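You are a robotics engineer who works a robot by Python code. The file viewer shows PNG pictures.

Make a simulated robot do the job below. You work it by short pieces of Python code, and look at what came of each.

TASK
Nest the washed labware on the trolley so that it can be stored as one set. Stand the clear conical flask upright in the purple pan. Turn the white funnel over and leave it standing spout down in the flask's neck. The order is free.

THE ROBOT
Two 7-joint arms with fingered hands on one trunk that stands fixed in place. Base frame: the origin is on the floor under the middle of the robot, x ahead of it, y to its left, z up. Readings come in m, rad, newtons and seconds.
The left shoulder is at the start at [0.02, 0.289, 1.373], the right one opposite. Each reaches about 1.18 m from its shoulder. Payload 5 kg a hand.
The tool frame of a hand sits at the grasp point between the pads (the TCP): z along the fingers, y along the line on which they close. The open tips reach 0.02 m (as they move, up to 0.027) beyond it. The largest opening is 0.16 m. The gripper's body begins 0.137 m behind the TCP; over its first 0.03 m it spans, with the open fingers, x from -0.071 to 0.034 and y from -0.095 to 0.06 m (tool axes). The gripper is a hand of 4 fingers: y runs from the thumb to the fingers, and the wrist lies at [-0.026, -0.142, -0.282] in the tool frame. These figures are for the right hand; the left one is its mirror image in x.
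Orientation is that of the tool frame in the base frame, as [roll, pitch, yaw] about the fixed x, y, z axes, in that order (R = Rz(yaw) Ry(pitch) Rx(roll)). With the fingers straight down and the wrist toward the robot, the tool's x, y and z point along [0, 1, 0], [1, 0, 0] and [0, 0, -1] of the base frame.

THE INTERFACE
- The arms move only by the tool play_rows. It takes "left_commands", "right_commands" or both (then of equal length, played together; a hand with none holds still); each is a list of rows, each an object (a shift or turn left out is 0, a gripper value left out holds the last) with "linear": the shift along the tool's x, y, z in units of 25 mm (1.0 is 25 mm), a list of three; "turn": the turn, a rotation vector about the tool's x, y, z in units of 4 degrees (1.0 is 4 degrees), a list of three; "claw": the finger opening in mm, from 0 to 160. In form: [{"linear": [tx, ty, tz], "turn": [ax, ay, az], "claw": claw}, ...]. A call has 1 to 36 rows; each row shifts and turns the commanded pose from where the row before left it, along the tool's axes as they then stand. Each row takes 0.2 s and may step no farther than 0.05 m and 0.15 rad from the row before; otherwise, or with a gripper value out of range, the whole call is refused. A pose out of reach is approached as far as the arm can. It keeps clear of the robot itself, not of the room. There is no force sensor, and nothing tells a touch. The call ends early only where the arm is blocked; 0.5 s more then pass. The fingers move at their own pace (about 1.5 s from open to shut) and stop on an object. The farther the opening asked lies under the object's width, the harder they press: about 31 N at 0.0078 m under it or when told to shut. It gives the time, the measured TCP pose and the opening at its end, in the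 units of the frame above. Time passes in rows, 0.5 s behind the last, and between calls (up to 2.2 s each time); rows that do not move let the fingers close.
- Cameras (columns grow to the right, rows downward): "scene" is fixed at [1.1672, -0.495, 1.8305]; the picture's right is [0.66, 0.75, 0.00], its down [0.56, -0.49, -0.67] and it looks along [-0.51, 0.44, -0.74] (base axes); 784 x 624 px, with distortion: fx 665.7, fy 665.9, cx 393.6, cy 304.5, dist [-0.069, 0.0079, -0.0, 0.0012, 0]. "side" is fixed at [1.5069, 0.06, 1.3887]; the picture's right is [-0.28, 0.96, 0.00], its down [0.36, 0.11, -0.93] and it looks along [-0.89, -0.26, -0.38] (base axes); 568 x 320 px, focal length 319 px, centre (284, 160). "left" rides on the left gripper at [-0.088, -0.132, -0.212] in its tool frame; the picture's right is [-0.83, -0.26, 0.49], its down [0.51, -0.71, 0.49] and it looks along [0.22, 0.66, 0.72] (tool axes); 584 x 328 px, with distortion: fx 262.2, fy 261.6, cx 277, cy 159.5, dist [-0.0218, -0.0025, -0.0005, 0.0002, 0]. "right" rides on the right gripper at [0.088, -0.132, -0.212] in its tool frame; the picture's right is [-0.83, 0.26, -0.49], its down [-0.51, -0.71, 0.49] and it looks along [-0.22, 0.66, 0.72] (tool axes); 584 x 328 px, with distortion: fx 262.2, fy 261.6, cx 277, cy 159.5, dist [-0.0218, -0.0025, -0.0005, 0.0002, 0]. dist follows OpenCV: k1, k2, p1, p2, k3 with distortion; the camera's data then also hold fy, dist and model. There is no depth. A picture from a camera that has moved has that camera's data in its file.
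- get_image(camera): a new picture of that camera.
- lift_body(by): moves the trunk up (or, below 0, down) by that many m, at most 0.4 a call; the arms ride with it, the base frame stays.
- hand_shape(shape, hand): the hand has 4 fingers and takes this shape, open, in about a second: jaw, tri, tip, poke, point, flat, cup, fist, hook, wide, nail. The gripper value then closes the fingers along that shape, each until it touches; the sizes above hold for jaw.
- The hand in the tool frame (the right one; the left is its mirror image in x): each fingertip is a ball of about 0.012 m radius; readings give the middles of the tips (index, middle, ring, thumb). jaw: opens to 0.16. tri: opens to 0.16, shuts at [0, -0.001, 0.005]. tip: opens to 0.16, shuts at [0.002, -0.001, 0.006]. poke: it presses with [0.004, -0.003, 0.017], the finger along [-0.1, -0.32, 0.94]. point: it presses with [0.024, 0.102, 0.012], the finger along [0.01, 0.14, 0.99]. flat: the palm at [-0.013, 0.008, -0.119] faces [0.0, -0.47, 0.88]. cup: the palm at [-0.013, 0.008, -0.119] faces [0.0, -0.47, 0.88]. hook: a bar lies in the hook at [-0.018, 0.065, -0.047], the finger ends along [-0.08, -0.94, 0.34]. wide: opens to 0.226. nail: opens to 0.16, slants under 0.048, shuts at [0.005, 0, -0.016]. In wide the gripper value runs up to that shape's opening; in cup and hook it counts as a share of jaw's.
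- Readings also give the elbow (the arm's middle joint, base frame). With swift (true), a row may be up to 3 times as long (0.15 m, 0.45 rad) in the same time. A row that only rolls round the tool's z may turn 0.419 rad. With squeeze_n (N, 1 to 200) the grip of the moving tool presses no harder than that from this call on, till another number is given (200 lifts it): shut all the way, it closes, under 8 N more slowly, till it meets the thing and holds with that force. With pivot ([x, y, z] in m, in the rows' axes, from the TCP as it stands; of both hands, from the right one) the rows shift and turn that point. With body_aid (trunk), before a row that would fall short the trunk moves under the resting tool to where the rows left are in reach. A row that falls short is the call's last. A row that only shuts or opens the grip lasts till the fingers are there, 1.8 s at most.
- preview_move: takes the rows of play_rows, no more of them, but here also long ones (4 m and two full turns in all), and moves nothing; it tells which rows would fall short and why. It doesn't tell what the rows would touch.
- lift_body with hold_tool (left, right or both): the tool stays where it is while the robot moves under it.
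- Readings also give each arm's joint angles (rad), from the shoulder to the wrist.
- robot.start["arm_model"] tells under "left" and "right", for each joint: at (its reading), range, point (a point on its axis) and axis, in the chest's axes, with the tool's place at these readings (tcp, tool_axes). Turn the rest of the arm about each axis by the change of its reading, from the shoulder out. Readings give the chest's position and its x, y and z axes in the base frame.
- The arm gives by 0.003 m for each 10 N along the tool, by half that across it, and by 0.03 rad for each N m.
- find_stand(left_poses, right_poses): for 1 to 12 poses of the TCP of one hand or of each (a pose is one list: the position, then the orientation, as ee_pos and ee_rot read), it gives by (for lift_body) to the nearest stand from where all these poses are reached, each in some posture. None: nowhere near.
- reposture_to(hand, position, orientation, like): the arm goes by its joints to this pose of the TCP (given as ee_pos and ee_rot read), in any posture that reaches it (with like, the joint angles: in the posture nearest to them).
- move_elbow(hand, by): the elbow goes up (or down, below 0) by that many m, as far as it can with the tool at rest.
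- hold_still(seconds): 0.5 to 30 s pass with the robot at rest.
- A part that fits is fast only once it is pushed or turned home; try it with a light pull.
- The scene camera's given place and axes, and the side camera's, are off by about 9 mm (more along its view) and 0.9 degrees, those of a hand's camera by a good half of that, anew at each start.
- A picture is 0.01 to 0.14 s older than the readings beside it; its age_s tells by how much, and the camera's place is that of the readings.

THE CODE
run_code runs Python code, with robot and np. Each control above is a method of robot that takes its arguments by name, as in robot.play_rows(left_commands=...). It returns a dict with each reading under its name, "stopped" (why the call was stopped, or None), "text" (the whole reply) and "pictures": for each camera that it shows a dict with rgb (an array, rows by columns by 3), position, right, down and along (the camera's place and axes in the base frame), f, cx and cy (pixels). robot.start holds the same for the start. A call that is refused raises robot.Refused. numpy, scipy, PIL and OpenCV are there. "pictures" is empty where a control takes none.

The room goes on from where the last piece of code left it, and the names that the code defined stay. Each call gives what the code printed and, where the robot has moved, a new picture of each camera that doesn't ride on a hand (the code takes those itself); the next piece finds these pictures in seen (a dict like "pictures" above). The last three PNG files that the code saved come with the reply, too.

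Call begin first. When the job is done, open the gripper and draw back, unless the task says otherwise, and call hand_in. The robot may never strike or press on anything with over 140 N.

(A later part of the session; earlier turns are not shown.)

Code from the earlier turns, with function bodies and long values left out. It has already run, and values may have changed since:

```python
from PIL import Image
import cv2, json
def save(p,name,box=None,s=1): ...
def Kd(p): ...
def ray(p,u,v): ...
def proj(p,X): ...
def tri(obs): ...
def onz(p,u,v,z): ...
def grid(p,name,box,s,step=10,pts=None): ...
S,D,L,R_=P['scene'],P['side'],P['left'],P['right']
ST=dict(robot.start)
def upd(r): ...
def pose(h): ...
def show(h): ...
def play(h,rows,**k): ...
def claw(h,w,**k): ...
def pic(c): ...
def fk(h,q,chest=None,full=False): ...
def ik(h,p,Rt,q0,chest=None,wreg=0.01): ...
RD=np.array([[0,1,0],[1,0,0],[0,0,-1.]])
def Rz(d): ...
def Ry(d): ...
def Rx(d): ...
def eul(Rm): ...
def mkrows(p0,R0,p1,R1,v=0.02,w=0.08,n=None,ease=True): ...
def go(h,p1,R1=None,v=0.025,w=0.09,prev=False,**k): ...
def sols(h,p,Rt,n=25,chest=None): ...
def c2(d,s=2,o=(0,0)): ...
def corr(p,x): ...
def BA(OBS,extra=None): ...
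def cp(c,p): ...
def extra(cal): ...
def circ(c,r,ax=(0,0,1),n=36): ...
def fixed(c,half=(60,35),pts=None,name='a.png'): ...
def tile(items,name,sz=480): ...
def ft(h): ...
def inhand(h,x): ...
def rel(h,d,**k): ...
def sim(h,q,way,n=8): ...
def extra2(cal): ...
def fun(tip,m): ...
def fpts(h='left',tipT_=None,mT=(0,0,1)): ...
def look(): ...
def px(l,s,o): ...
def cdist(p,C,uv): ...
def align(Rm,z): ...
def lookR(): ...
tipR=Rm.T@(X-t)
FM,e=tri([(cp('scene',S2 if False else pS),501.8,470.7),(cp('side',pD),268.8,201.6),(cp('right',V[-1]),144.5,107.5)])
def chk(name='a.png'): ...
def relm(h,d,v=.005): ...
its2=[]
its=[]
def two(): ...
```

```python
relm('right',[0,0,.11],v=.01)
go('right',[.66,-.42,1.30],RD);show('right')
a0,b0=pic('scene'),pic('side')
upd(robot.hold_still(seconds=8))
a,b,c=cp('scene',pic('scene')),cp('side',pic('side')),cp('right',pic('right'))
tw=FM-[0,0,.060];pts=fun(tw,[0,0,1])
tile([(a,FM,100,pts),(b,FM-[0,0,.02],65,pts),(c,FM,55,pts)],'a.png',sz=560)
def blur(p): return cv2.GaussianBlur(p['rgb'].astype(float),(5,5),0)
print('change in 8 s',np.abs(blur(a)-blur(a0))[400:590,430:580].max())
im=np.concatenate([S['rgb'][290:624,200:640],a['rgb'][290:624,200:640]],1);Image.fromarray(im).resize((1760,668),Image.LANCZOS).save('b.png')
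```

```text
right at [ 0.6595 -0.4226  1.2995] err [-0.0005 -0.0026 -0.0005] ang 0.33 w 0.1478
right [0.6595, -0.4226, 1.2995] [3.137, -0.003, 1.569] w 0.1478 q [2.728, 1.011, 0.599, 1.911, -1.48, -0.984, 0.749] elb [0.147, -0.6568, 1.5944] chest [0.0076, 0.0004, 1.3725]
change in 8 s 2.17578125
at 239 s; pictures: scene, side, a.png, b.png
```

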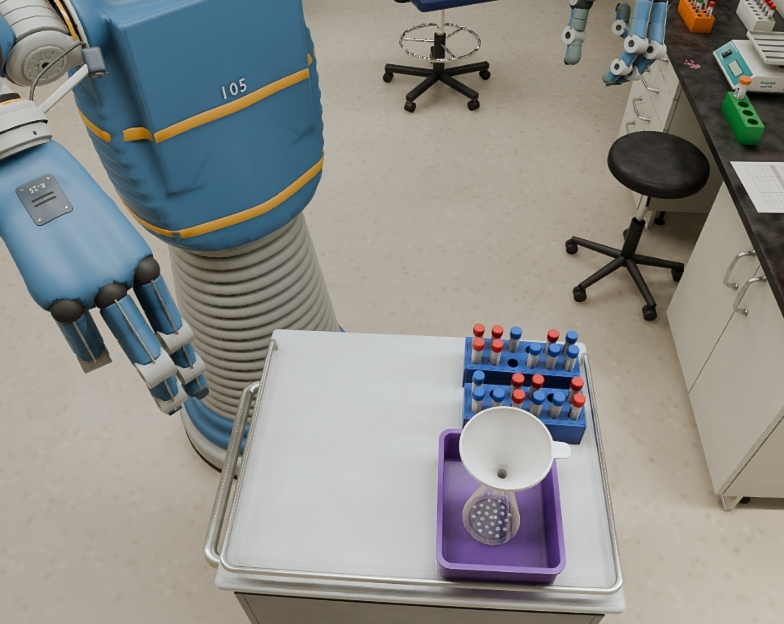

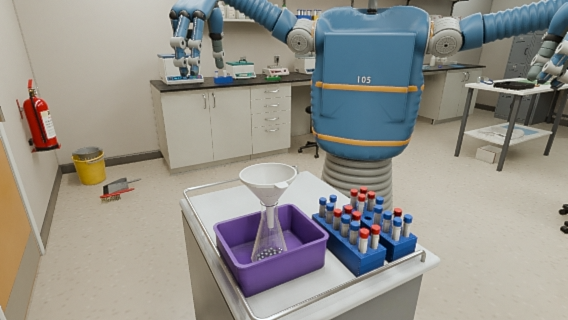

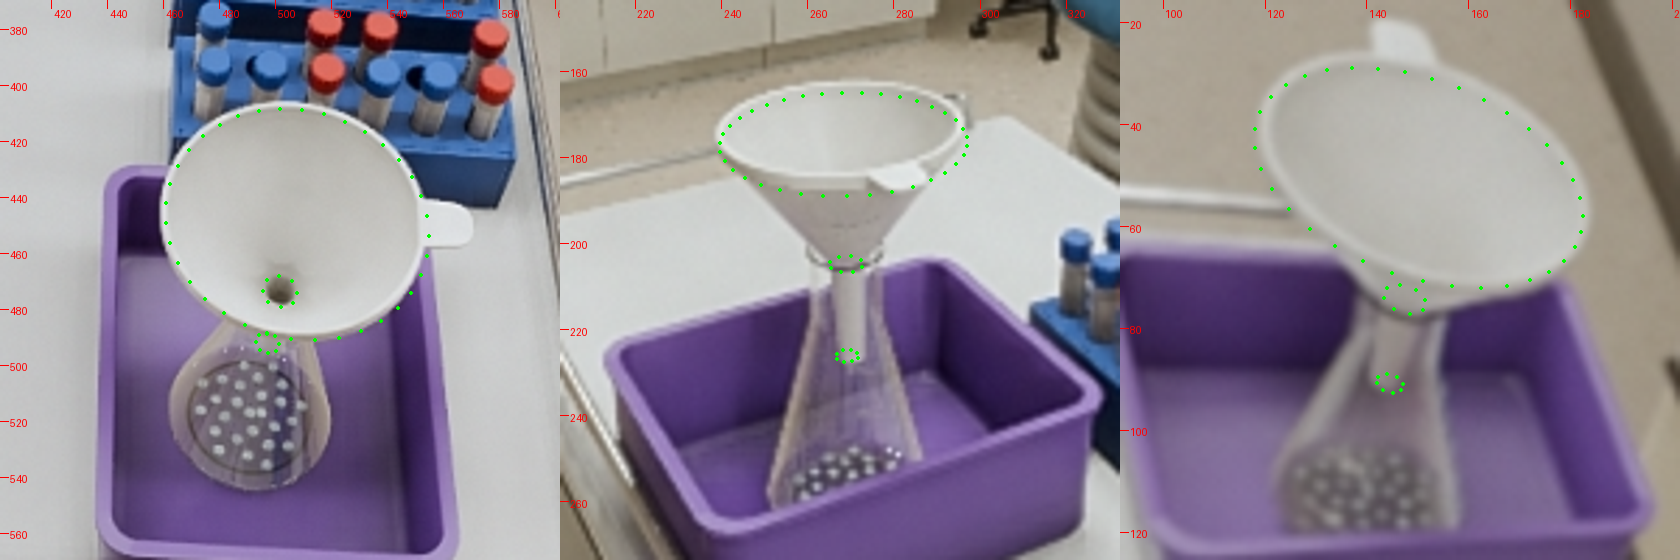

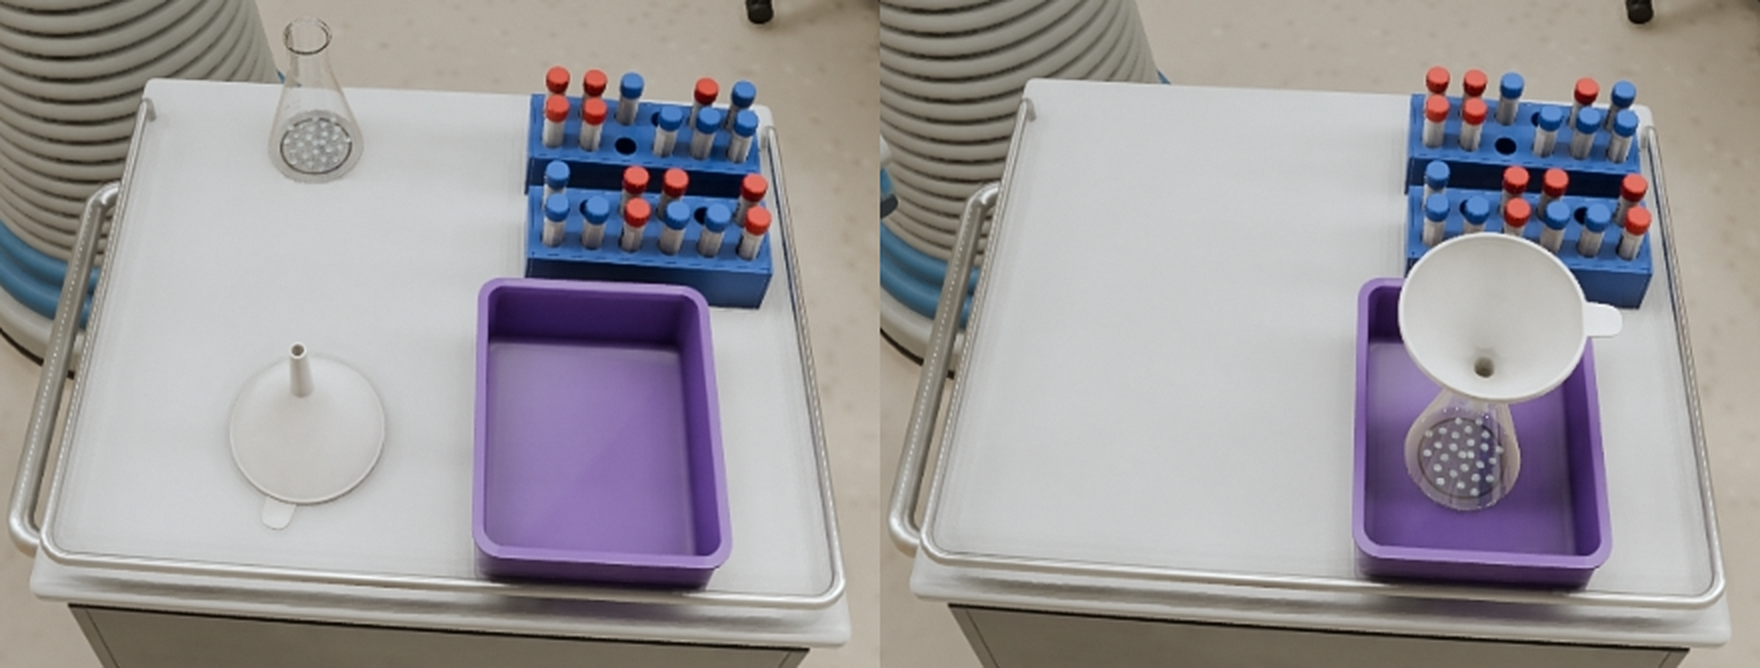

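```python
upd(robot.play_rows(left_commands=[{'claw':160}],right_commands=[{'claw':160}]));show('left');show('right')
```

```text
left [0.6199, 0.4171, 1.3016] [3.137, 0.352, 1.568] w 0.153 q [2.704, 1.314, 0.717, 1.936, -1.34, -1.002, 0.668] elb [0.0998, 0.7189, 1.4849] chest [0.0077, 0.0005, 1.3725]
right [0.6592, -0.4228, 1.2995] [3.14, -0.001, 1.567] w 0.1544 q [2.728, 1.007, 0.599, 1.908, -1.477, -0.99, 0.745] elb [0.151, -0.6566, 1.5922] chest [0.0077, 0.0005, 1.3725]
at 244 s; pictures: scene, side
```

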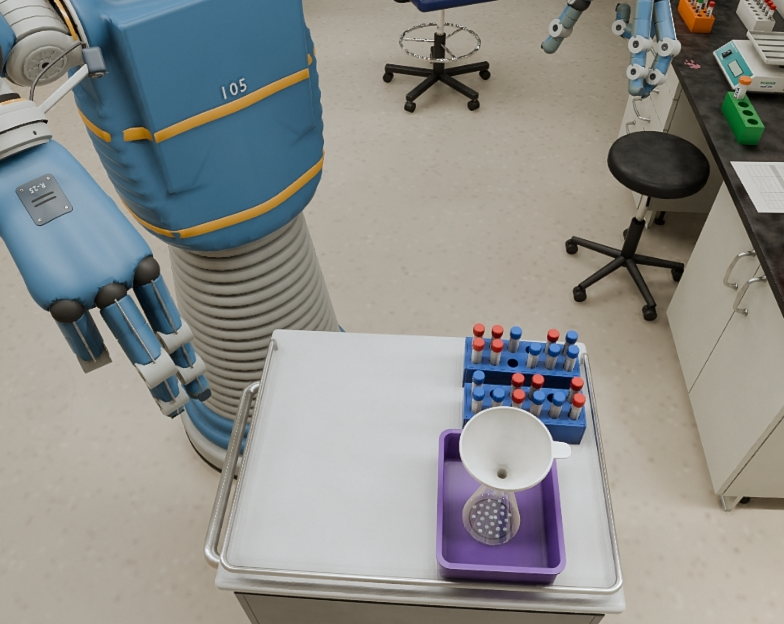

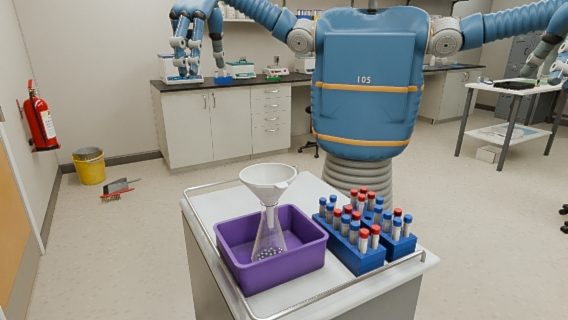

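Request:
hand_in()

```text
Handed in.
```

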